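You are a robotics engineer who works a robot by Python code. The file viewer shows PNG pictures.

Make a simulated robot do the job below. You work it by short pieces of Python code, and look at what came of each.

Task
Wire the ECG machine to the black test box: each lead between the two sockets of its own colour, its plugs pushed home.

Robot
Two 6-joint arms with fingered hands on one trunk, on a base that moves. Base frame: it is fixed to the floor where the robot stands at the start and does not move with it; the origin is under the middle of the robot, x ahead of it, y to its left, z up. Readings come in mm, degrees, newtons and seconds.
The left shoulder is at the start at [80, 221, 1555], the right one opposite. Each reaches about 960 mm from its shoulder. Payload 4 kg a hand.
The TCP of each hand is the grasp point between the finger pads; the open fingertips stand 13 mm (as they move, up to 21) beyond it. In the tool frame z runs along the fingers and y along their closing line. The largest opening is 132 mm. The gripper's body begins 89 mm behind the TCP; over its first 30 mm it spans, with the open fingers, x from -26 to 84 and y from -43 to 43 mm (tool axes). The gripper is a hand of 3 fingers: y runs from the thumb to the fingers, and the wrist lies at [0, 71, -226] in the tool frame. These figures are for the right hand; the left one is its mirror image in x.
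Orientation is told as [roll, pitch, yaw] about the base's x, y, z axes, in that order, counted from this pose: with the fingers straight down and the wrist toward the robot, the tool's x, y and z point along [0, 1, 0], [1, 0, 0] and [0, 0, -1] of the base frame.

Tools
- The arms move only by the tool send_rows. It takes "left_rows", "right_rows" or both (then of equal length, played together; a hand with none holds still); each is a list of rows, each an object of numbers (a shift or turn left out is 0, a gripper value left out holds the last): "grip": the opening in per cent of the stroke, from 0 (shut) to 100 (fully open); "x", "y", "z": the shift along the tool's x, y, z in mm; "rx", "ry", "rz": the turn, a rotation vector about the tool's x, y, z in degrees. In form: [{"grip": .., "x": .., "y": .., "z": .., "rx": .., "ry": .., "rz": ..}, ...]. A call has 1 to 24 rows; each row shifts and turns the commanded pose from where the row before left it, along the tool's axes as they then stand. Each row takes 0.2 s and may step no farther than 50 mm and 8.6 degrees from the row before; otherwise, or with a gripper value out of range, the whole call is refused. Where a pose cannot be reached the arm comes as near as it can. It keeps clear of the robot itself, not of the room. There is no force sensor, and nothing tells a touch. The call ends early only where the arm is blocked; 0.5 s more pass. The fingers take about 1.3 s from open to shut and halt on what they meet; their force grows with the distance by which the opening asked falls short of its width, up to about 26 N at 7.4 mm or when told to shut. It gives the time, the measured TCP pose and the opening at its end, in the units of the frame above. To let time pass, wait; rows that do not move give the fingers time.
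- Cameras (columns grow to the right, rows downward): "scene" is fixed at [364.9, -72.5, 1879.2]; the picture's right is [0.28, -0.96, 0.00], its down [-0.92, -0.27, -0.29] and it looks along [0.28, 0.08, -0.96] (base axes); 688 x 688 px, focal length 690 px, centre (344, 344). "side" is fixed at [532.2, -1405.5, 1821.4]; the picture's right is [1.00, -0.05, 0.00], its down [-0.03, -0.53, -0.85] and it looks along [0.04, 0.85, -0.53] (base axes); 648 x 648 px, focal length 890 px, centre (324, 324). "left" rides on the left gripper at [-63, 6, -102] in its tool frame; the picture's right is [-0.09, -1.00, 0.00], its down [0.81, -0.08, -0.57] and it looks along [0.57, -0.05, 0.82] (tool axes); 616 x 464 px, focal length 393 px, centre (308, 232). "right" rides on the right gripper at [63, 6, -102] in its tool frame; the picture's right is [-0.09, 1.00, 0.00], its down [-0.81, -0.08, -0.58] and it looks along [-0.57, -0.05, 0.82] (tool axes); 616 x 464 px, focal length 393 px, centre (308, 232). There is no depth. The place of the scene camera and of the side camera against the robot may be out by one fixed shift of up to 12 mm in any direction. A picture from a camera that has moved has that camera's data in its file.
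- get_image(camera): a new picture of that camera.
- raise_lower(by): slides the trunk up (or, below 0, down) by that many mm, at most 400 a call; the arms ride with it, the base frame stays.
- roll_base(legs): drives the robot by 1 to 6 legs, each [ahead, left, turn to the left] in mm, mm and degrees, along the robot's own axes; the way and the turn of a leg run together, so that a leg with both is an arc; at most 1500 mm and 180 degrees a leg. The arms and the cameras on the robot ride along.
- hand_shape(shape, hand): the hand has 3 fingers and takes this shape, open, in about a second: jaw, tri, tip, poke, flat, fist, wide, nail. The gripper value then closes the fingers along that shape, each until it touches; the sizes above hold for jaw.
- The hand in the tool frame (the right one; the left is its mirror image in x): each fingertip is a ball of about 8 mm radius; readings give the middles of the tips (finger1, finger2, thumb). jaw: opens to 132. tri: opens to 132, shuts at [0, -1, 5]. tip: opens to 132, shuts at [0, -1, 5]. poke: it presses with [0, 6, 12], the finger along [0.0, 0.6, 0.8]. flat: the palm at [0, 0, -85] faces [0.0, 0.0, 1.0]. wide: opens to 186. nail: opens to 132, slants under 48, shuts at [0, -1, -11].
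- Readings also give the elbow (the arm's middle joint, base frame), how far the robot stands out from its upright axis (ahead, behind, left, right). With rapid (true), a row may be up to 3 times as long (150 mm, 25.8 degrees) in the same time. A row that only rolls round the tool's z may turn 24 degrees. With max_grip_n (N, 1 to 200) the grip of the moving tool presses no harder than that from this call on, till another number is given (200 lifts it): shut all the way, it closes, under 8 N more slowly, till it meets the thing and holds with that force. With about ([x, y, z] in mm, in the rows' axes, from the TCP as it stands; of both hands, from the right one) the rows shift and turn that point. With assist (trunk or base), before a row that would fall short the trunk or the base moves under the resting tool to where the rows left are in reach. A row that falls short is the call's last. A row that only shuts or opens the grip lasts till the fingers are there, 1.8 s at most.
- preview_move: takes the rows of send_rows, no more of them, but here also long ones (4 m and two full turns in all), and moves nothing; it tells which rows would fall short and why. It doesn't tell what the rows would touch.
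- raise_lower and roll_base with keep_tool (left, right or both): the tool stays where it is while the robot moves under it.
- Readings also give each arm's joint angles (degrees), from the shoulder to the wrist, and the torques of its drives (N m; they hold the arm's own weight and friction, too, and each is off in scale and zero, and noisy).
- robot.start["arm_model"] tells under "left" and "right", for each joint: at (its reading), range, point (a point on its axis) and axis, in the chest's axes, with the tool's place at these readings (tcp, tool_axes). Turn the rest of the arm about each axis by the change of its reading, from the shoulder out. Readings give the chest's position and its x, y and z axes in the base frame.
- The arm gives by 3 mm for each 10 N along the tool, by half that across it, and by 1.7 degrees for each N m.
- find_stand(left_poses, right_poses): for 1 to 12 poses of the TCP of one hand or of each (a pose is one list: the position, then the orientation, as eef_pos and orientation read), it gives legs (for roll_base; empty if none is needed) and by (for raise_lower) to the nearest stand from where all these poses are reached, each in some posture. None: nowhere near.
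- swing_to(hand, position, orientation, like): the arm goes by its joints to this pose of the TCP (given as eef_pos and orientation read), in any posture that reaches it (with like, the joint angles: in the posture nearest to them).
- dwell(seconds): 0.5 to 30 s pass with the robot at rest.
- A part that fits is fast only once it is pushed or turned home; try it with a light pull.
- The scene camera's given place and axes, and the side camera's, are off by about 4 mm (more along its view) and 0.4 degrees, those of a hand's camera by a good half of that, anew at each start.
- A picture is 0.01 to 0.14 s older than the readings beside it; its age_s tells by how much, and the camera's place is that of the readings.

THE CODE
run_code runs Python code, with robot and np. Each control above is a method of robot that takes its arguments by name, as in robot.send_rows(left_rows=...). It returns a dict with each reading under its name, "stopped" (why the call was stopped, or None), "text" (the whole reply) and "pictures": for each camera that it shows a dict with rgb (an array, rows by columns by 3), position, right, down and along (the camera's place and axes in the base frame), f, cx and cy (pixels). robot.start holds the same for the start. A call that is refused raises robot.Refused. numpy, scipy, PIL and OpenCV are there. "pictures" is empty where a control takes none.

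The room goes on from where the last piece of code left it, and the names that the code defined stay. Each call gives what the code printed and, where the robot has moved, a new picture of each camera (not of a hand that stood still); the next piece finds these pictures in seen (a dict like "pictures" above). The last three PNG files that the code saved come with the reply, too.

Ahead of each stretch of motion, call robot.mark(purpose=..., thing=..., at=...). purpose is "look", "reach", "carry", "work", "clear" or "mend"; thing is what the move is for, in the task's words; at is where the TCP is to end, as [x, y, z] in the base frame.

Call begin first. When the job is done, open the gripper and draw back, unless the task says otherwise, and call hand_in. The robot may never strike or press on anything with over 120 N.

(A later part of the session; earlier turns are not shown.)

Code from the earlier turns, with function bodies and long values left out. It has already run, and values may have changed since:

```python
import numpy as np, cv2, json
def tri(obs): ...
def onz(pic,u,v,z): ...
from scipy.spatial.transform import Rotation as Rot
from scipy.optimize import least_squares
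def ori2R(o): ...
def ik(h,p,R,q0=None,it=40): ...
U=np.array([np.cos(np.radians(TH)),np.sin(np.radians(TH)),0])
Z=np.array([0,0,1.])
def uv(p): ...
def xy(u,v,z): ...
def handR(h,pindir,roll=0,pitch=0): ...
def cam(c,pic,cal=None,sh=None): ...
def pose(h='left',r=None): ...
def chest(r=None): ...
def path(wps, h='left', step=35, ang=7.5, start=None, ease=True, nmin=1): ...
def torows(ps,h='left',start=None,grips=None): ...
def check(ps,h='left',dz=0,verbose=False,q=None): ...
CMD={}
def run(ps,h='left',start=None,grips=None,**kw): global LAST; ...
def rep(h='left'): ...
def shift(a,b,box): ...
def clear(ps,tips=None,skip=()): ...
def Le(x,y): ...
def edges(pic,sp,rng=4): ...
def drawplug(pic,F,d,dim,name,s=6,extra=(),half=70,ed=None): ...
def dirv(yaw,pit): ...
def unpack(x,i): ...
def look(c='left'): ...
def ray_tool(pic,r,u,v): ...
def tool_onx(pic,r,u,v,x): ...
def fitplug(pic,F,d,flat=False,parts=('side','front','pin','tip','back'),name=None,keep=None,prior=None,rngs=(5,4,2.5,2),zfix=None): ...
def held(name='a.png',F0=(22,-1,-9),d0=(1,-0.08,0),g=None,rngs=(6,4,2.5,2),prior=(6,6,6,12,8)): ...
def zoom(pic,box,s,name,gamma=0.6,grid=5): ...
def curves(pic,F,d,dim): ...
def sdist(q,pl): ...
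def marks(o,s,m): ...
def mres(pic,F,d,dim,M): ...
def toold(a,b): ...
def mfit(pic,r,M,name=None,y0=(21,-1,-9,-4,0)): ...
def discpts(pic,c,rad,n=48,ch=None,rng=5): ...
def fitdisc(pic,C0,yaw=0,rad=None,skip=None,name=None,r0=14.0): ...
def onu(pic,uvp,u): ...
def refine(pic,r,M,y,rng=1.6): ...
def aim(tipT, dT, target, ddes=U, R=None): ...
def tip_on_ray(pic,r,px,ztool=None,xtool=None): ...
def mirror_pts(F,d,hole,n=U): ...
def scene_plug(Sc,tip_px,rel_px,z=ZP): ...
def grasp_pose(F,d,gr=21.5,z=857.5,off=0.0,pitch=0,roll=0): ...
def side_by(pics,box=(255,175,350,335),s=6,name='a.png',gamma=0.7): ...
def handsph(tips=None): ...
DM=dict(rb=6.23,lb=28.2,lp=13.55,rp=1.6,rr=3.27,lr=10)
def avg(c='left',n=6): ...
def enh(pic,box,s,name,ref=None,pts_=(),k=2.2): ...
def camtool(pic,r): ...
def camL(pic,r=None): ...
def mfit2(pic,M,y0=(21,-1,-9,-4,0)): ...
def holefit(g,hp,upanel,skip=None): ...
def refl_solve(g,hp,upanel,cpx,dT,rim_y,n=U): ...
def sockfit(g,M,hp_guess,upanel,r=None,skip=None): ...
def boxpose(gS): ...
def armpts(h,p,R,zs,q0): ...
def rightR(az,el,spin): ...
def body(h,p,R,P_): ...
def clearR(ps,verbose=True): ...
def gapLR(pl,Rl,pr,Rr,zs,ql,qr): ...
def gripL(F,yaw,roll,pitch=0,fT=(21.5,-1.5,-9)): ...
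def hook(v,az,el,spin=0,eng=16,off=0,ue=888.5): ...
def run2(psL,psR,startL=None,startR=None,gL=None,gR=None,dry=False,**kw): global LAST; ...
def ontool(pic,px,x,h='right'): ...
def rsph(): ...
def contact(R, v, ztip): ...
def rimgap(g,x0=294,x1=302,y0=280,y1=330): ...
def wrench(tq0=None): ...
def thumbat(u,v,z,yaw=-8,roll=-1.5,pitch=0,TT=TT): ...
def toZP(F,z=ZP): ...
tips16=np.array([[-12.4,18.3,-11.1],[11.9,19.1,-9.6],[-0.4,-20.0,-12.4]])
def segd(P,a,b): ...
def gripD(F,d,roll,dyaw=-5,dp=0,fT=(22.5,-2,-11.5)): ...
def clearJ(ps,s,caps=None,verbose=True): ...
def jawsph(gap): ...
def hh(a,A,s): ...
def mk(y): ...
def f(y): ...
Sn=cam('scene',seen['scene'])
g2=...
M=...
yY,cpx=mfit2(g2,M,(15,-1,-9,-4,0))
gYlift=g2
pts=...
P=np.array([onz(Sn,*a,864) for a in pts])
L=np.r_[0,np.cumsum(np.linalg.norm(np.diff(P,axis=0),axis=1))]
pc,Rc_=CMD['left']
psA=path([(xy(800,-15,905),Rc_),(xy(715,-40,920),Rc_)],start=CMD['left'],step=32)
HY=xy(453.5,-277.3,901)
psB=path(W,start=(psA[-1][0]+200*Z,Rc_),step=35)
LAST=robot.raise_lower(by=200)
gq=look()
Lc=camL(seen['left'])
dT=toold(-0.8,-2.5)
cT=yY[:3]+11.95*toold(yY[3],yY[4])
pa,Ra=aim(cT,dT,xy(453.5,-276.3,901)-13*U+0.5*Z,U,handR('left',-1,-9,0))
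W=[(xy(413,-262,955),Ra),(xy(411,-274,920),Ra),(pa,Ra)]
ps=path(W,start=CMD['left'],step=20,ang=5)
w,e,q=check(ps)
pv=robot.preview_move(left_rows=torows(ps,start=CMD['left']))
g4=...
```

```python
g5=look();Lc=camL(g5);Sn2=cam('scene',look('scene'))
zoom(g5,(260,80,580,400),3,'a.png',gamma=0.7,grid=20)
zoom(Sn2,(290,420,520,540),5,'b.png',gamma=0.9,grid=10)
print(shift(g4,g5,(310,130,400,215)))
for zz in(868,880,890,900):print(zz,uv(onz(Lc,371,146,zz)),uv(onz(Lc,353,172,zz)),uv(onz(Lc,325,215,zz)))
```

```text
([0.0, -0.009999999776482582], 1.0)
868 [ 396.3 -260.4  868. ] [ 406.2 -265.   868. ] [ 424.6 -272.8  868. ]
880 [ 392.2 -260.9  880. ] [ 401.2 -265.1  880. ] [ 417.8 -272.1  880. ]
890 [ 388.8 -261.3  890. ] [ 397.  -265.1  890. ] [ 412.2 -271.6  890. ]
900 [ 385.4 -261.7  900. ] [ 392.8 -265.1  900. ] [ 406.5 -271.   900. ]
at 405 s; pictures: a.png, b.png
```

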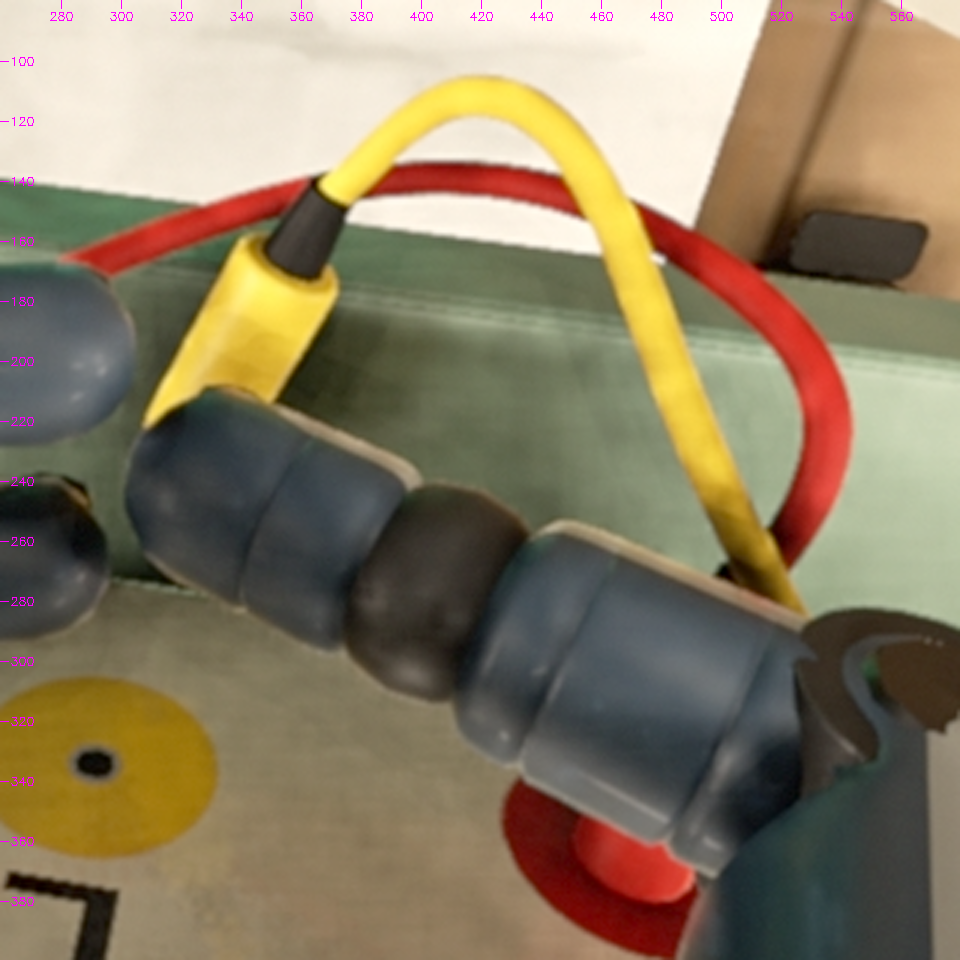

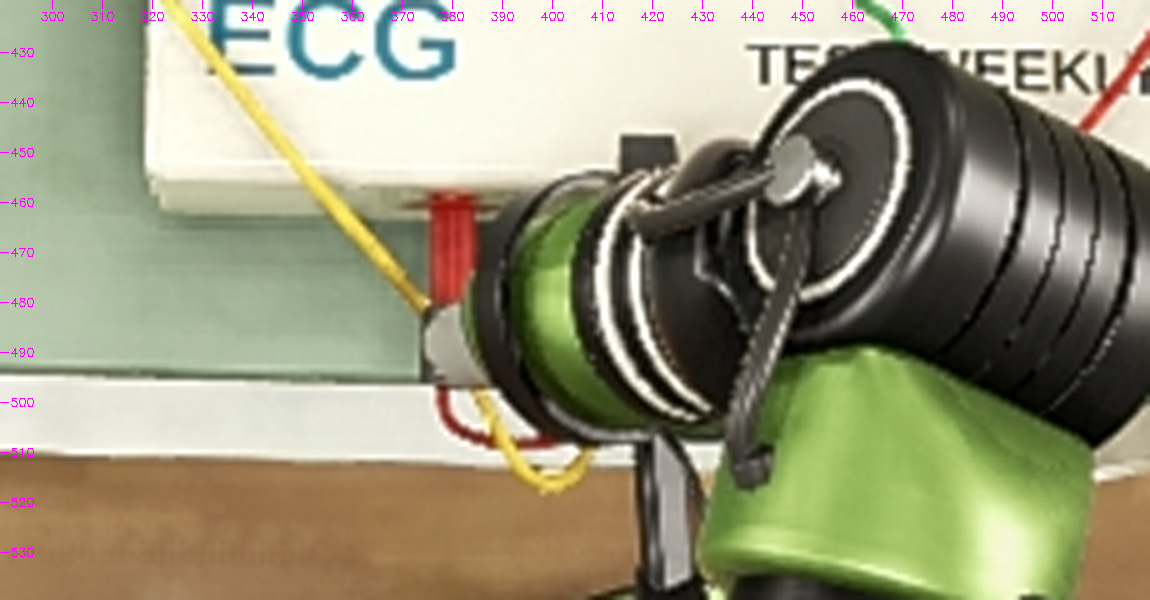

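```python
pc,Rc_=CMD['left']
W=[(pc+45*Z,Rc_),(xy(420,-240,975),handR('left',0,-5,0)),(xy(424,-203,972),handR('left',3,-3,0))]
ps=path(W,start=CMD['left'],step=25,ang=5);w,e,q=check(ps);clear(ps,tips16)
pv=robot.preview_move(left_rows=torows(ps,start=CMD['left']));print(pv['text'])
if w>2 and 'every row is in reach' in pv['text']:
    robot.mark(purpose='mend',thing='yellow lead (its plug slipped from the fingers)',at=ps[-1][0].tolist())
    g=[None]*len(ps);g[2]=30
    run(ps,start=CMD['left'],grips=g)
    g6=look();zoom(g6,(60,0,460,260),3,'a.png',gamma=0.8,grid=20);zoom(look('scene'),(290,400,520,540),5,'b.png',gamma=0.9,grid=10)
```

```text
check: rows 7 margin 13.6 max joint step 5.0 err 0.0 end q [  4.6 -26.  121.  -37.2 -96.7 -89.6]
clear {'ecg': (17.7, 0, [12.0, 50.0, -38.0]), 'box': (223.4, 0, [48.0, 0.0, -120.0]), 'rail': (456.0, 0, [48.0, 0.0, -120.0]), 'table': (45.1, 0, [-0.0, -20.0, -12.0]), 'gplug': (227.9, 0, [48.0, 0.0, -120.0]), 'rplug': (251.4, 0, [12.0, 50.0, -38.0])}
every row is in reach
left fingertips at the last pose, as now bent (base frame): [[450.0, -100.0, 985.0], [473.0, -93.0, 985.0], [456.0, -80.0, 986.0]]
t 406.9 uv [ 421.3 -202.1  973.2] ori [0.2, -3.2, -72.5] gap 39.4 err [-2.74, 0.89, 1.2] rot [-0.2, 0.19, 0.1] 
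  q [5.1, -27.3, 0.0, 122.3, -37.1, -96.1, -89.9] tq [-1.22, 0.38, -0.57, 5.62, -0.47, -0.26, 0.02] tips [[-12.2, 28.6, -10.7], [11.4, 27.8, -11.6], [0.1, -29.3, -13.0]] chest z 1562.0
at 407 s; pictures: scene, left, side, a.png, b.png
```

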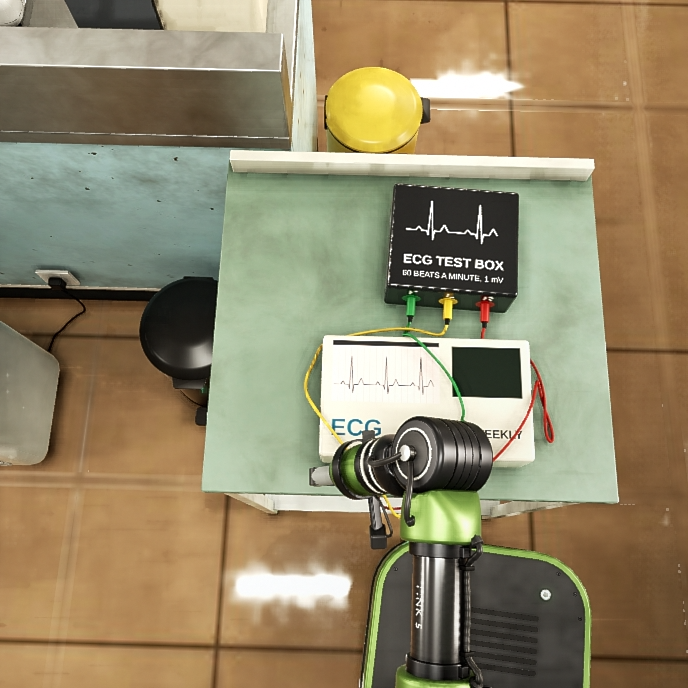

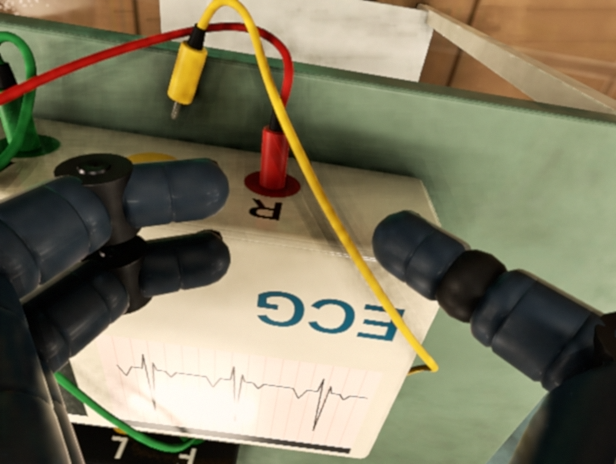

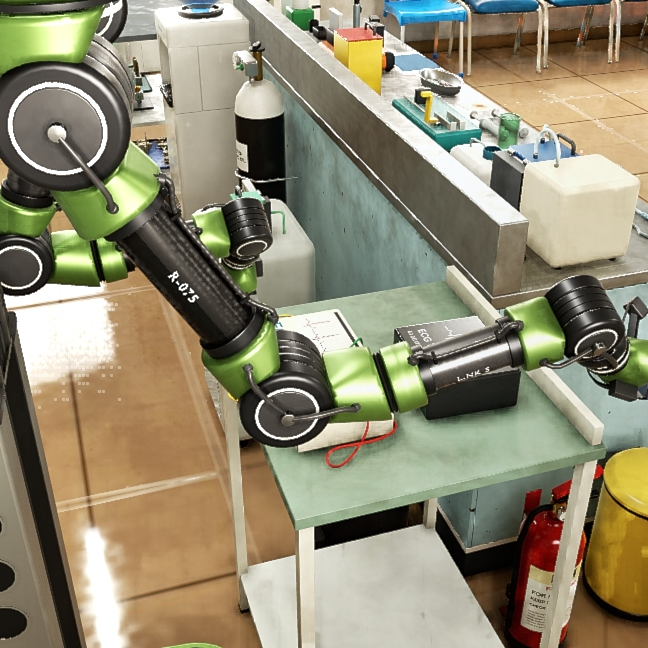

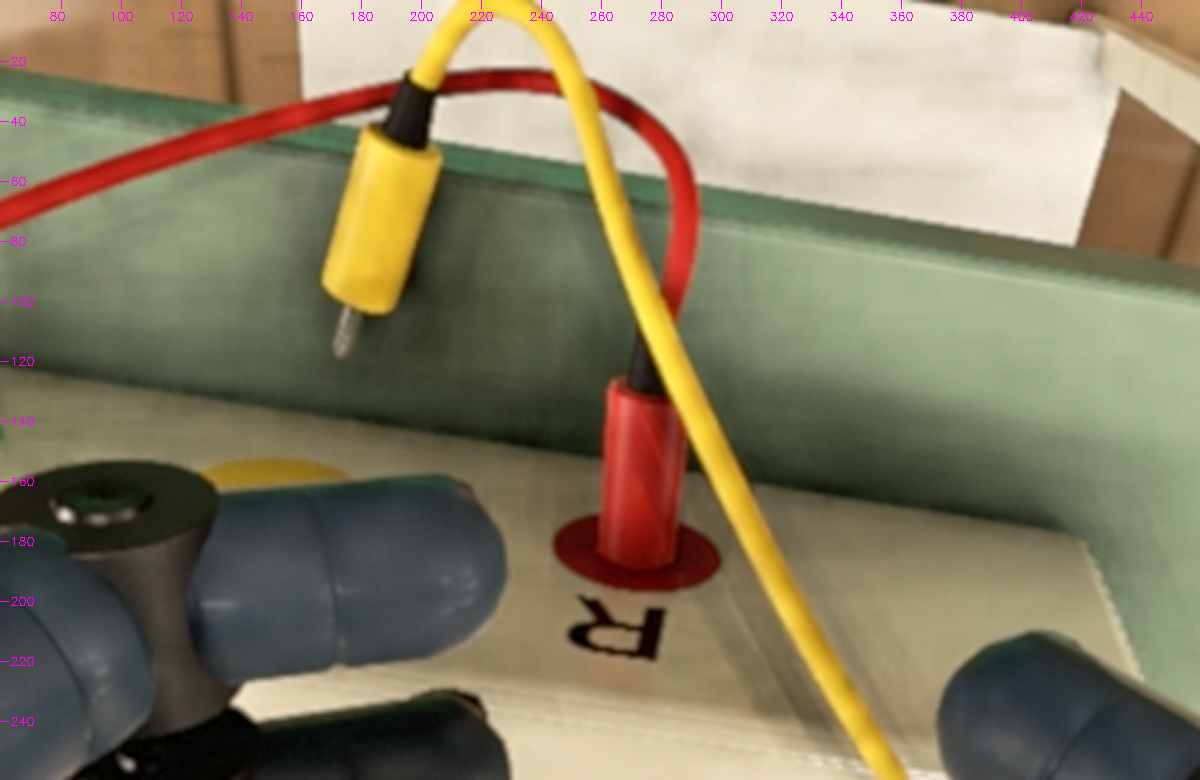

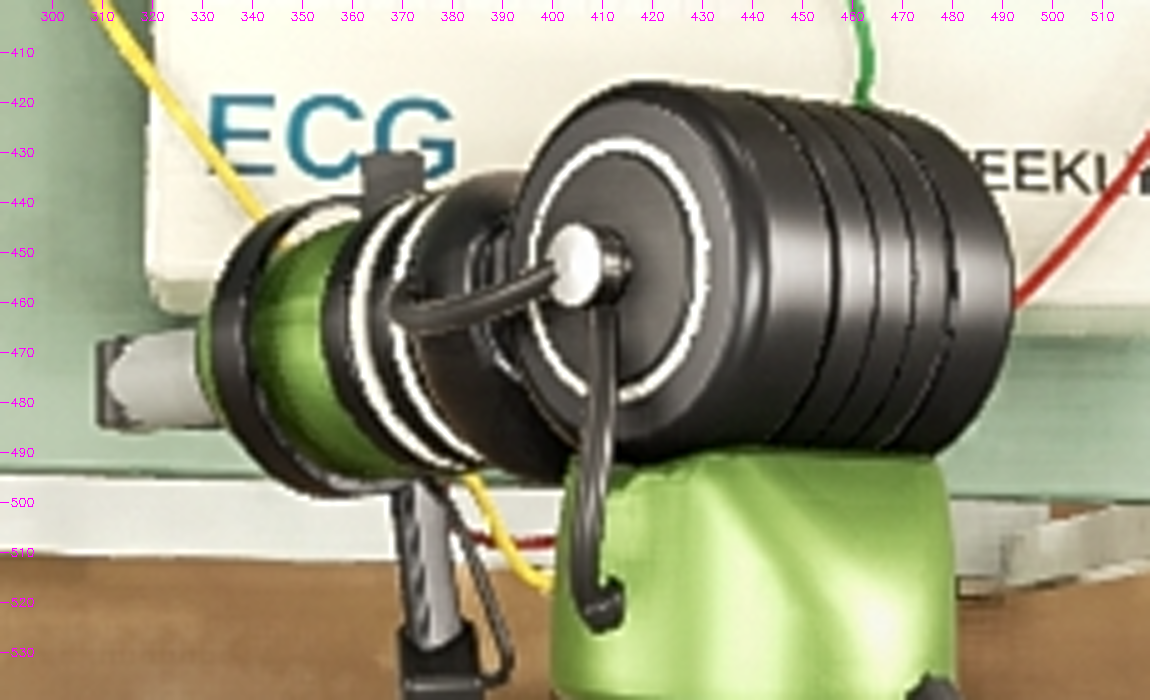

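```python
L6=camL(g6);L5=Lc;Sn3=cam('scene',seen['scene'])
def dense(a,n=10):
    a=np.array(a,float);return np.array([a[i]+(a[i+1]-a[i])*k for i in range(len(a)-1) for k in np.linspace(0,1,n,endpoint=False)])
def match(pa_,pts,pb,curve):
    out=[]
    for s_ in pts:
        b=min(((tri([(pa_,*s_),(pb,*h_)]),h_) for h_ in curve),key=lambda t:t[0][1].sum());print(s_,uv(b[0][0]),b[0][1],b[1].round());out.append(b[0][0])
    return out
print('relief end',uv(tri([(L5,371,146),(L6,201,28)])[0]),tri([(L5,371,146),(L6,201,28)])[1])
c6=dense([(232,-1),(243,8),(250,22),(262,60),(280,110),(300,150),(325,200),(352,252),(385,305),(415,345),(435,368)])
print('yellow by scene (before lift)');match(Sn2,[(398,517),(390,508),(375,481),(367,473),(360,465),(348,450),(335,434),(323,420)],L6,c6)
print('yellow by scene (now)');match(Sn3,[(392,510),(385,497),(341,443),(332,432),(320,416),(309,400)],L6,c6)
print('yellow by two hand views');match(L5,[(440,118),(462,150),(478,190),(495,230),(515,270)],L6,c6)
print('red');match(L5,[(300,160),(340,148),(400,139),(480,160),(530,205)],L6,dense([(60,72),(110,53),(160,38),(200,28),(235,26),(265,35),(285,55),(288,75)]))
DM['rb']=6.33
M=marks((60,0),3,{'L':[(352,170),(326,265)],'R':[(437,185),(402,290)],'front':[(335,298),(370,315)],'back':[(372,126),(436,150)],'rel':[(395,143),(420,149)],'pL':[(338,325)],'pR':[(357,330)],'tip':[(340,358)]})
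o=least_squares(lambda y:mres(L6,xy(*y[:3]),dirv(y[3],y[4]),DM,M),[425,-272,872,-20,-20],loss='soft_l1');print('plug',o.x,np.sqrt(np.mean(o.fun**2)))
Fq,dq=xy(*o.x[:3]),dirv(*o.x[3:]);print('tip',uv(Fq+13.5*dq),'relief end',uv(Fq-38*dq))
```

```text
relief end [ 395.1 -260.4  870.4] [0.4 0.4]
yellow by scene (before lift)
(398, 517) [ 379.1 -244.4  879.7] [0.7 0.7] [232.  -1.]
(390, 508) [ 390.  -232.7  888.8] [0.2 0.2] [254.  33.]
(375, 481) [ 424.3 -210.4  907.2] [0.2 0.2] [292. 134.]
(367, 473) [ 432.9 -198.8  926.2] [0. 0.] [312. 175.]
(360, 465) [ 441.5 -188.7  941.2] [0.1 0.1] [333. 216.]
(348, 450) [ 459.6 -172.2  951.8] [0.1 0.1] [365. 273.]
(335, 434) [ 480.2 -154.5  953.1] [0.2 0.2] [394. 317.]
(323, 420) [ 498.1 -137.5  954.9] [0.1 0.1] [421. 352.]
yellow by scene (now)
(392, 510) [ 387.9 -236.5  876. ] [0. 0.] [250.  22.]
(385, 497) [ 404.5 -226.1  887.4] [0.3 0.3] [266.  70.]
(341, 443) [ 467.4 -162.7  960. ] [0. 0.] [385. 305.]
(332, 432) [ 481.5 -150.2  960.2] [0.1 0.1] [406. 333.]
(320, 416) [ 503.8 -133.2  952.4] [0. 0.] [425. 356.]
(309, 400) [ 528.7 -117.1  936.9] [0.6 0.6] [433. 366.]
yellow by two hand views
(440, 118) [ 384.5 -241.   868.4] [0.1 0.1] [244.   9.]
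(462, 150) [ 390.3 -234.7  879.1] [0. 0.] [252.  30.]
(478, 190) [ 399.  -229.1  886.4] [0.2 0.2] [261.  56.]
(495, 230) [ 406.6 -223.7  894.3] [0. 0.] [269.  80.]
(515, 270) [ 414.2 -217.9  901.7] [0.2 0.2] [278. 105.]
red
(300, 160) [ 403.9 -283.3  868.5] [0.4 0.4] [155.  40.]
(340, 148) [ 398.5 -270.6  868.4] [0.3 0.3] [180.  33.]
(400, 139) [ 393.3 -251.6  866.9] [0.1 0.1] [221.  27.]
(480, 160) [ 394.8 -226.8  872.6] [0. 0.] [271.  41.]
(530, 205) [ 382.4 -233.8  928.4] [0.1 0.1] [232.  26.]
plug [ 430.4 -273.2  866.7  -19.6   -3.4] 0.6256713070199826
tip [ 443.1 -277.7  866. ] relief end [ 394.7 -260.4  869. ]
at 407 s; pictures: none, as the robot has not moved
```

```python
Rh=handR('left',42,-4,0);ph=xy(474,-156.5,944)
W=[(xy(452,-176,985),handR('left',24,-4,0)),(ph+22*Z,Rh),(ph,Rh)]
ps=path(W,start=CMD['left'],step=16,ang=7);w,e,q=check(ps);clear(ps,tips16)
pv=robot.preview_move(left_rows=torows(ps,start=CMD['left']));print(pv['text'])
if w>2 and 'every row is in reach' in pv['text']:
    robot.mark(purpose='mend',thing='cord of the yellow lead (to lift its plug onto the ECG machine)',at=ps[-1][0].tolist())
    g=[None]*len(ps);g[1]=22
    run(ps,start=CMD['left'],grips=g,max_grip_n=8)
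```

```text
check: rows 8 margin 1.3 max joint step 5.8 err 0.0 end q [  17.2  -11.9  105.9  -32.8 -110.9  -66.7]
clear {'ecg': (-0.1, 7, [12.0, 19.0, -10.0]), 'box': (171.8, 7, [12.0, 54.0, -47.0]), 'rail': (402.3, 7, [12.0, 54.0, -47.0]), 'table': (85.5, 7, [12.0, 19.0, -10.0]), 'gplug': (186.2, 7, [12.0, 54.0, -47.0]), 'rplug': (248.3, 7, [12.0, 54.0, -47.0])}
every row is in reach
left fingertips at the last pose, as now bent (base frame): [[512.0, -57.0, 957.0], [525.0, -37.0, 957.0], [471.0, -15.0, 954.0]]
at 407 s; pictures: scene, side
```

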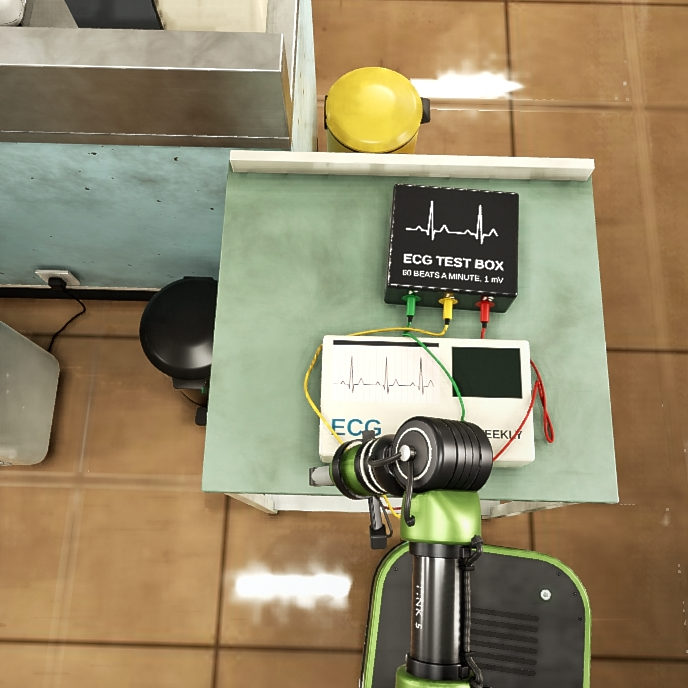

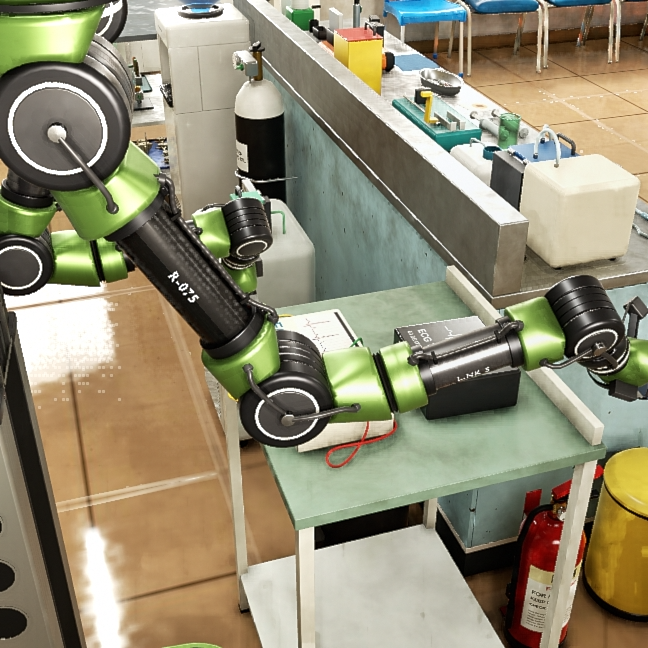

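```python
print([k for k in robot.start.keys()]);print(robot.start['chest position'])
import re
print([l for l in robot.start['text'].split('\n') if 'trunk' in l.lower() or 'lift' in l.lower()][:6])
print([l for l in LAST['text'].split('\n') if 'trunk' in l.lower()])
c,Rc=chest()
for zc in(1560,1620,1680,1740):
    cz=c+(zc-c[2])*Z;out=[]
    for nm,p_,R_,sd in(('hook',ph,Rh,[17,-12,106,-33,-110,-67]),('hi',xy(555,-270,1185),handR('left',40,-25,0),[0,-5,110,-30,-110,-50]),('hi2',xy(555,-270,1185),handR('left',10,-15,10),[0,-5,110,-30,-110,-70]),('lay',xy(440,-135,965),handR('left',42,-4,0),[17,-12,106,-33,-110,-67]),
        ('pick',xy(548,-260,942),handR('left',-50,-4,0),[-5,-10,100,-40,-80,-130]),('Y',xy(411,-277,893),handR('left',-1,-9,0),[-9,-25,108,-29,-93,-75]),('far',xy(370,-277,930),handR('left',-1,-9,0),[-9,-25,108,-29,-93,-75])):
        q,e,m=ik('left',Rc.T@(p_-cz),Rc.T@R_,np.array(sd,float),100);out.append('%s e%.0f m%.0f q2 %.0f q3 %.0f'%(nm,e,m,q[1],q[2]))
    print(zc,out)
def R2ori(R):
    return np.round(Rot.from_matrix(R@ori2R([0,0,0]).T).as_euler('xyz',degrees=True),2).tolist()
print(R2ori(pose()[1]),LAST['left_orientation'])
print(robot.find_stand(left_poses=[list(xy(555,-270,1500))+R2ori(handR('left',40,-4,0))]))
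```

```text
['stopped', 'text', 't', 'left_eef_pos', 'left_orientation', 'left_finger_gap', 'left_shape', 'left_fingertips', 'left_joint angles', 'left_joint torques', 'left_elbow', 'right_eef_pos', 'right_orientation', 'right_finger_gap', 'right_shape', 'right_fingertips', 'right_joint angles', 'right_joint torques', 'right_elbow', 'trunk travel left (down, up)', 'robot x, y, heading', 'stands out', 'chest position', 'chest axes', 'pictures', 'arm_model']
[4.8, -0.6, 1555.6]
['trunk travel left (down, up): [-808.0, 32.0]']
['trunk travel left (down, up): [-814.0, 26.0]']
1560 ['hook e0 m4 q2 -12 q3 106', 'hi e0 m-31 q2 4 q3 134', 'hi2 e0 m-16 q2 2 q3 136', 'lay e0 m5 q2 -16 q3 113', 'pick e0 m40 q2 -13 q3 107', 'Y e0 m24 q2 -26 q3 109', 'far e0 m19 q2 -33 q3 119']
1620 ['hook e0 m12 q2 -11 q3 95', 'hi e0 m-20 q2 -2 q3 129', 'hi2 e0 m-7 q2 -4 q3 131', 'lay e0 m13 q2 -16 q3 103', 'pick e0 m49 q2 -12 q3 96', 'Y e0 m32 q2 -23 q3 97', 'far e0 m27 q2 -31 q3 108']
1680 ['hook e0 m21 q2 -8 q3 82', 'hi e0 m-10 q2 -6 q3 122', 'hi2 e0 m3 q2 -8 q3 124', 'lay e0 m21 q2 -13 q3 91', 'pick e0 m55 q2 -9 q3 83', 'Y e0 m40 q2 -19 q3 82', 'far e0 m35 q2 -27 q3 95']
1740 ['hook e0 m31 q2 -3 q3 66', 'hi e0 m1 q2 -8 q3 114', 'hi2 e0 m12 q2 -11 q3 116', 'lay e0 m30 q2 -9 q3 76', 'pick e0 m62 q2 -4 q3 67', 'Y e0 m50 q2 -12 q3 65', 'far e0 m44 q2 -22 q3 80']
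[0.2, -3.2, -72.5] [0.2, -3.2, -72.5]
{'stopped': None, 'text': 'legs: None\nby: None', 'legs': None, 'by': None, 'pictures': {}}
at 407 s; pictures: scene, side
```

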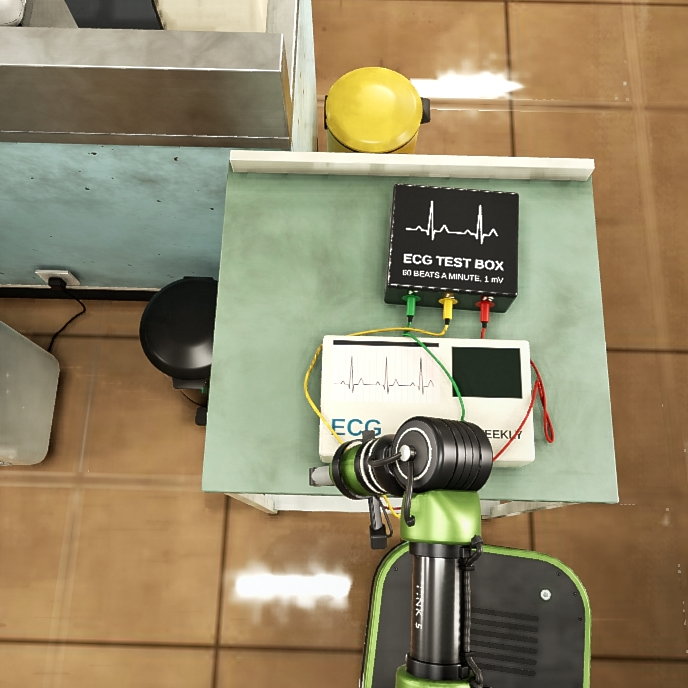

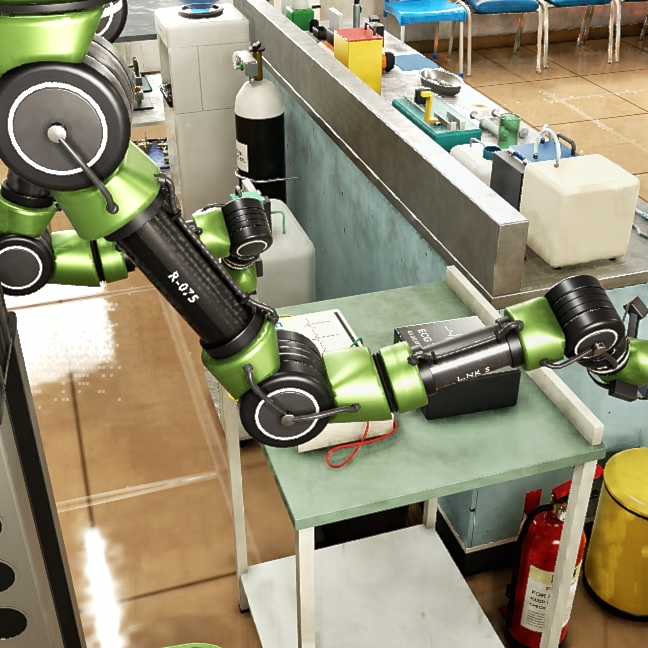

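```python
Rh=handR('left',40,-5,0);ph=xy(474,-156.5,943.8)
W=[(xy(452,-176,982),handR('left',22,-8,0)),(ph+20*Z,handR('left',39,-8,0)),(ph,Rh)]
ps=path(W,start=CMD['left'],step=16,ang=7);w,e,q=check(ps);clear(ps,tips16)
WL=[(xy(478,-158,980),handR('left',37,-12,3)),(xy(495,-165,1060),handR('left',24,-17,17)),(xy(540,-185,1140),handR('left',13,-17,31)),(xy(570,-235,1190),handR('left',8,-17,40))]
psL=path(WL,start=ps[-1],step=22,ang=6);w2,e2,q2=check(psL,q=q)
pv=robot.preview_move(left_rows=torows(ps+psL,start=CMD['left'])[:24]);print(pv['text'])
if w>2 and 'every row is in reach' in pv['text']:
    robot.mark(purpose='mend',thing='cord of the yellow lead (to lift its plug onto the ECG machine)',at=ps[-1][0].tolist())
    g=[None]*len(ps);g[1]=22
    run(ps,start=CMD['left'],grips=g,max_grip_n=8)
```

```text
check: rows 8 margin 5.5 max joint step 5.5 err 0.0 end q [  17.7  -12.5  106.5  -32.4 -109.2  -68.6]
clear {'ecg': (-0.6, 7, [-0.0, -20.0, -12.0]), 'box': (173.4, 7, [12.0, 54.0, -47.0]), 'rail': (404.1, 7, [12.0, 54.0, -47.0]), 'table': (85.0, 7, [-0.0, -20.0, -12.0]), 'gplug': (187.6, 7, [12.0, 50.0, -38.0]), 'rplug': (249.0, 7, [12.0, 54.0, -47.0])}
check: rows 15 margin 1.3 max joint step 5.3 err 0.0 end q [  1.9 -17.3 145.7 -32.9 -99.3 -71.9]
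every row is in reach
left fingertips at the last pose, as now bent (base frame): [[604.0, -115.0, 1199.0], [619.0, -104.0, 1214.0], [590.0, -59.0, 1191.0]]
t 409.1 uv [ 472.  -154.8  945.7] ori [0.1, -5.0, -35.5] gap 28.4 err [-1.97, 1.72, 1.9] rot [-0.0, 0.09, 0.1] 
  q [18.4, -13.5, 0.0, 108.1, -32.6, -109.0, -69.4] tq [-1.51, 4.52, -0.72, 4.48, -0.02, -0.33, 0.06] tips [[-11.8, 22.2, -11.4], [12.6, 22.3, -10.3], [1.3, -23.5, -12.5]] chest z 1562.0
at 409 s; pictures: scene, left, side
```

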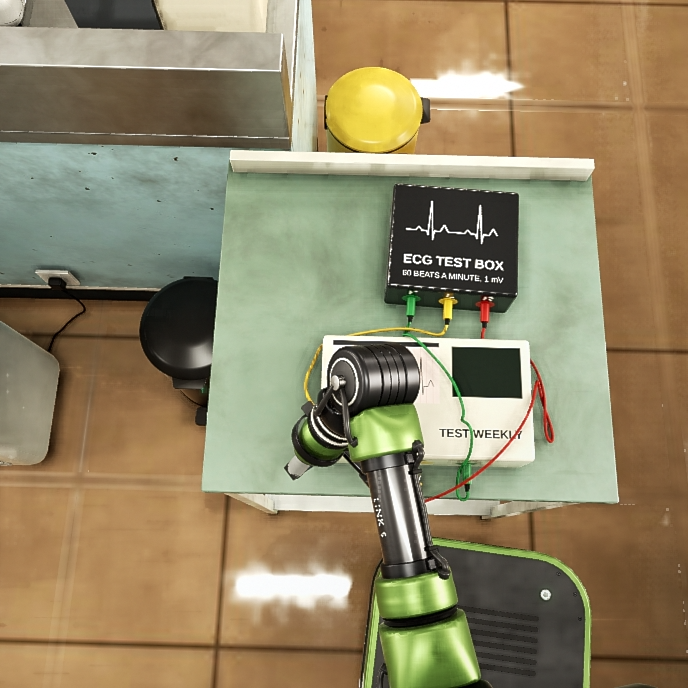

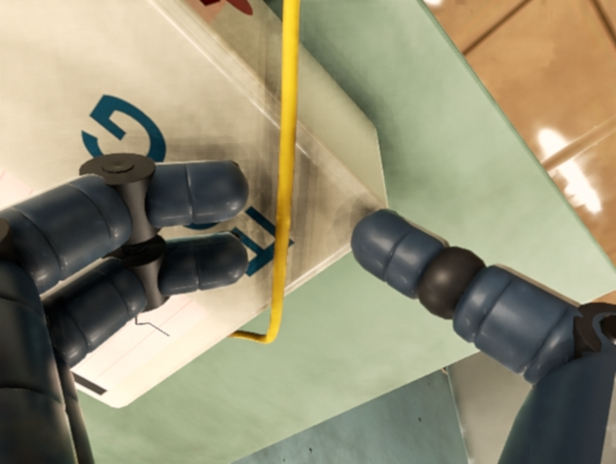

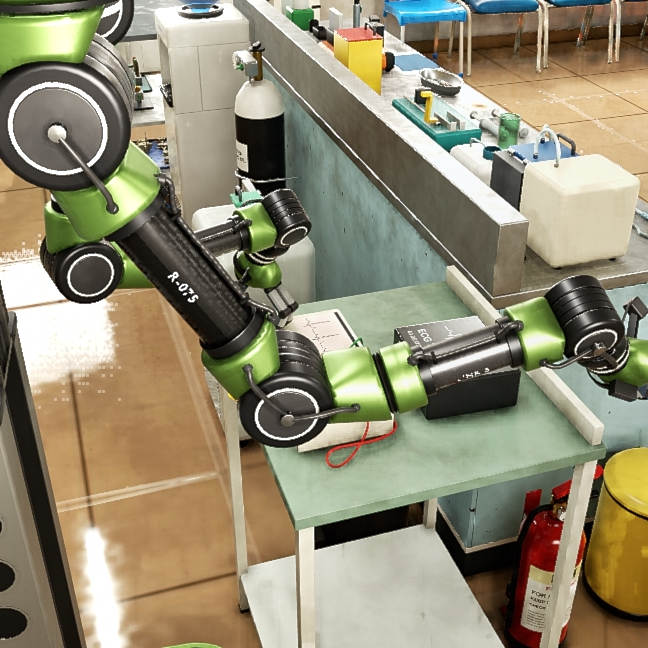

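```python
g7=seen['left'];L7=camL(g7);p,R=pose()
im=g7['rgb'].astype(float);ye=(im[...,0]+im[...,1])/2-im[...,2]
cs=[]
for yy in(20,60,100,140,170,200,230,260,290,315):
    r=ye[yy-2:yy+3,255:320].mean(0);b=np.median(np.r_[r[:6],r[-6:]]);w_=np.clip((r-b)/(r.max()-b),0,1);w_[w_<0.25]=0
    xs=np.arange(255,320);cs.append(((w_*xs).sum()/w_.sum(),yy));print(yy,round(cs[-1][0],1),'width',round((w_>0.5).sum()),round(w_.sum(),1))
sc3=dense([(346,448),(341,443),(332,432),(320,416),(309,400)])
for X in match(L7,cs[3:],Sn3,sc3): print('   tool',R.T@(X-p))
for X in match(L7,cs[1:],L6,c6): print('   tool',R.T@(X-p))
```

```text
20 290.2 width 15 14.6
60 289.4 width 15 14.5
100 288.7 width 16 14.3
140 286.6 width 14 12.5
170 285.4 width 14 13.0
200 283.7 width 13 12.4
230 282.9 width 12 10.8
260 289.9 width 13 20.6
290 277.5 width 10 10.1
315 275.6 width 10 9.7
(np.float64(286.6159000715633), 140) [ 465.3 -169.6  929.2] [0.2 0.2] [346. 448.]
(np.float64(285.3787306830247), 170) [ 463.6 -168.1  950.6] [0. 0.] [345. 447.]
(np.float64(283.66636134646205), 200) [ 463.7 -166.1  963.9] [0. 0.] [344. 446.]
(np.float64(282.940582137996), 230) [ 465.  -163.5  972.6] [0. 0.] [342. 444.]
(np.float64(289.9191882718278), 260) [ 463.4 -162.2  983.4] [0.9 0.9] [341. 443.]
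(np.float64(277.478524464179), 290) [ 461.8 -163.6  994.6] [0. 0.] [342. 444.]
(np.float64(275.55673835904116), 315) [ 461.6 -163.  1000.3] [0. 0.] [341. 443.]
   tool [-14.7   5.6  17. ]
   tool [-15.    5.2  -4.5]
   tool [-13.7   4.9 -17.9]
   tool [-11.    4.5 -26.6]
   tool [-11.3   3.4 -37.6]
   tool [-13.4   4.5 -48.7]
   tool [-13.2   4.4 -54.4]
(np.float64(289.437988663018), 60) [ 444.7 -185.9  943.2] [0.1 0.1] [338. 226.]
(np.float64(288.6695775685202), 100) [ 450.4 -180.2  948.1] [0.2 0.2] [349. 247.]
(np.float64(286.6159000715633), 140) [ 456.6 -174.1  952.4] [0.1 0.1] [362. 268.]
(np.float64(285.3787306830247), 170) [ 461.4 -169.2  955.4] [0. 0.] [372. 284.]
(np.float64(283.66636134646205), 200) [ 466.9 -164.1  957.8] [0.1 0.1] [382. 300.]
(np.float64(282.940582137996), 230) [ 474.3 -157.9  957.1] [0.2 0.2] [391. 313.]
(np.float64(289.9191882718278), 260) [ 473.8 -153.6  967.1] [0.2 0.2] [406. 333.]
(np.float64(277.478524464179), 290) [ 494.  -141.8  954.8] [0.3 0.3] [415. 345.]
(np.float64(275.55673835904116), 315) [ 507.7 -131.3  949.1] [0. 0.] [425. 356.]
   tool [-40.9   6.1   3. ]
   tool [-32.9   5.8  -1.9]
   tool [-24.2   5.4  -6.3]
   tool [-17.4   5.1  -9.3]
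   tool [ -9.9   4.9 -11.7]
   tool [ -0.2   4.8 -11. ]
   tool [  2.2   2.1 -21.3]
   tool [25.2  4.9 -8.7]
   tool [42.5  5.2 -2.9]
at 409 s; pictures: none, as the robot has not moved
```

```python
pc,Rc_=CMD['left']
robot.mark(purpose='mend',thing='cord of the yellow lead (to lift its plug onto the ECG machine)',at=xy(478,-158,980).tolist())
run([(pc-1.2*Z+2*Rc_[:,1],Rc_)],start=CMD['left'])
LAST=robot.send_rows(left_rows=[{'grip':0}],max_grip_n=12);rep();g8=look()
pc,Rc_=CMD['left']
run([(pc+4*Z,Rc_)]+path([WL[0]],start=(pc+4*Z,Rc_),step=12,ang=4,ease=False),start=CMD['left'])
g9=look();side_by([g8,g9],box=(230,100,380,340),s=4,name='a.png',gamma=0.8)
```

```text
t 410.0 uv [ 472.5 -155.3  944.7] ori [0.1, -4.8, -35.4] gap 30.4 err [-2.77, 2.71, 1.93] rot [0.2, 0.1, 0.0] 
  q [17.9, -13.3, 0.0, 107.7, -32.7, -109.4, -68.9] tq [-2.21, 4.29, -0.6, 3.63, 0.66, 0.12, 0.07] tips [[-11.8, 22.2, -11.4], [12.6, 22.3, -10.3], [0.2, -24.3, -12.1]] chest z 1560.7
t 411.9 uv [ 474.1 -157.   944.6] ori [0.1, -4.8, -35.4] gap 0.0 err [-1.14, 1.04, 1.83] rot [0.2, 0.1, 0.0] 
  q [17.9, -13.2, 0.0, 107.5, -32.6, -109.3, -68.8] tq [-1.35, 3.7, -0.67, 4.37, 0.2, -0.15, 0.05] tips [[-11.7, 4.0, -10.0], [12.4, 5.5, -10.5], [0.7, -6.0, -12.8]] chest z 1559.9
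t 413.4 uv [ 473.8 -155.9  980.4] ori [3.0, -12.0, -38.7] gap 0.0 err [-4.19, 2.13, 0.4] rot [-0.02, -0.06, 0.29] 
  q [22.2, -16.9, 0.0, 117.4, -28.2, -106.5, -74.9] tq [-1.62, 3.46, -0.62, 6.1, -0.38, -0.29, 0.04] tips [[-11.7, 4.0, -10.0], [12.0, 3.5, -10.2], [0.7, -6.0, -12.8]] chest z 1560.0
at 413 s; pictures: scene, left, side, a.png
```

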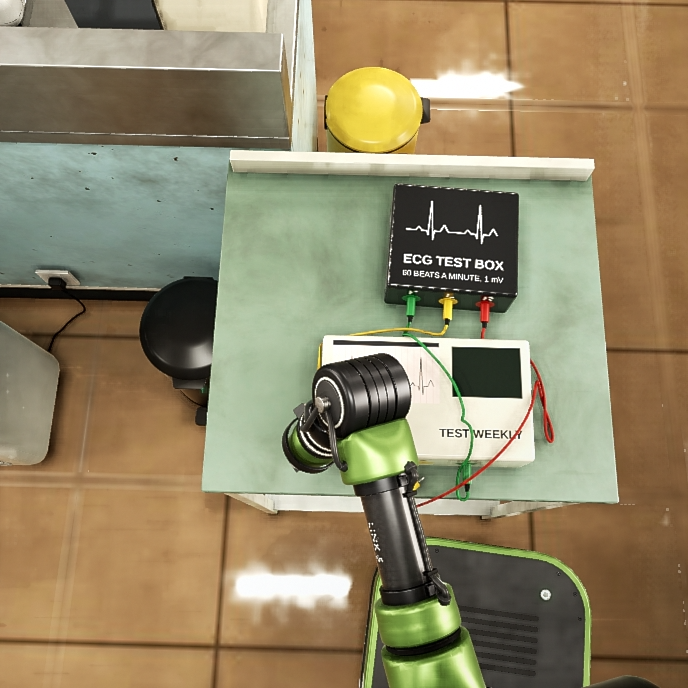

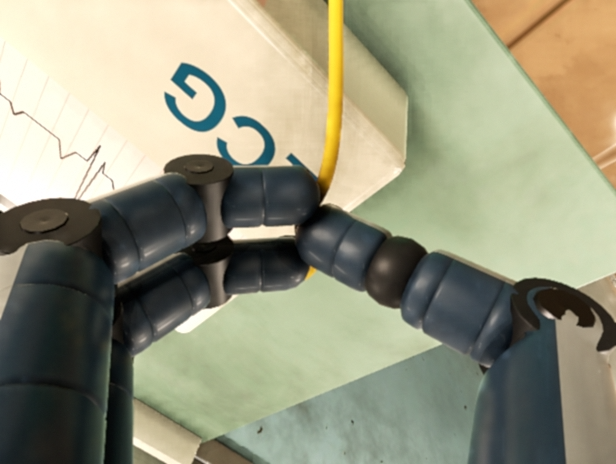

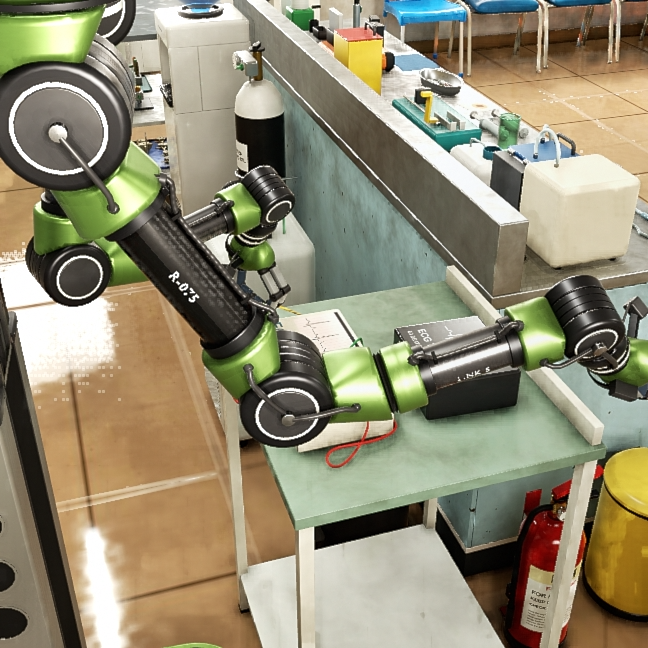

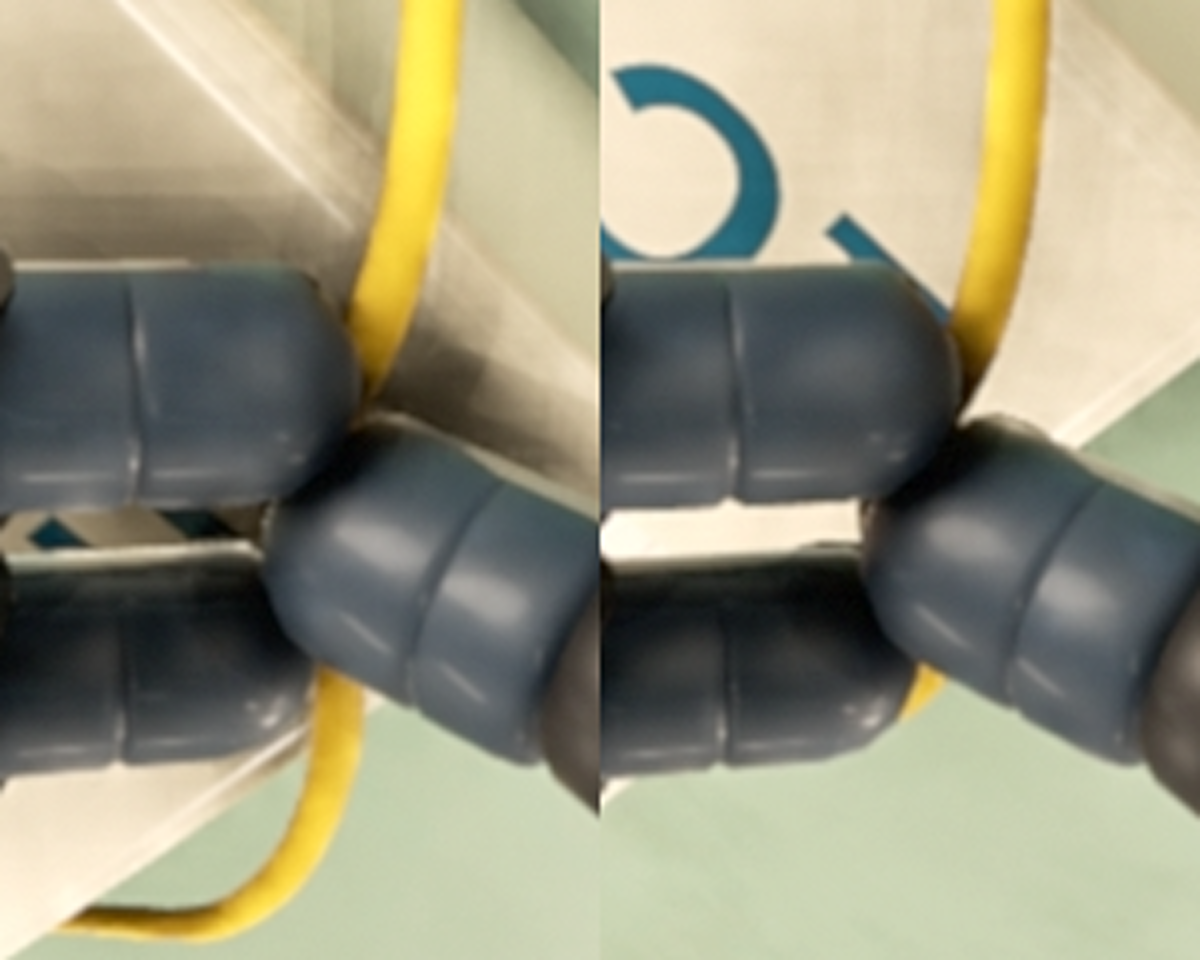

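```python
WL=[(xy(505,-155,1040),handR('left',27,-16,12)),(xy(552,-160,1108),handR('left',18,-17,26))]
ps=path(WL,start=CMD['left'],step=18,ang=6);w,e,q=check(ps)
pv=robot.preview_move(left_rows=torows(ps,start=CMD['left']));print(pv['text'])
if w>1 and 'every row is in reach' in pv['text']:
    robot.mark(purpose='mend',thing='cord of the yellow lead (to lift its plug onto the ECG machine)',at=ps[-1][0].tolist())
    run(ps,start=CMD['left'])
    zoom(look('side'),(220,220,440,420),5,'a.png',gamma=0.9,grid=20)
```

```text
check: rows 10 margin 8.2 max joint step 2.8 err 0.0 end q [ 19.2 -15.5 134.7 -26.5 -98.7 -81.3]
every row is in reach
left fingertips at the last pose, as now bent (base frame): [[561.0, -26.0, 1113.0], [577.0, -12.0, 1123.0], [562.0, -10.0, 1117.0]]
t 416.0 uv [ 548.9 -159.2 1108.2] ori [25.9, -17.3, -57.7] gap 0.0 err [-3.11, 0.8, 0.2] rot [-0.4, -0.19, 0.13] 
  q [20.2, -16.6, 0.0, 135.6, -25.7, -97.9, -82.1] tq [-0.73, 4.26, -0.52, 6.16, -0.08, 0.2, 0.07] tips [[-11.7, 4.0, -10.0], [11.6, 4.4, -10.7], [0.7, -6.0, -12.8]] chest z 1560.0
at 416 s; pictures: scene, left, side, a.png
```

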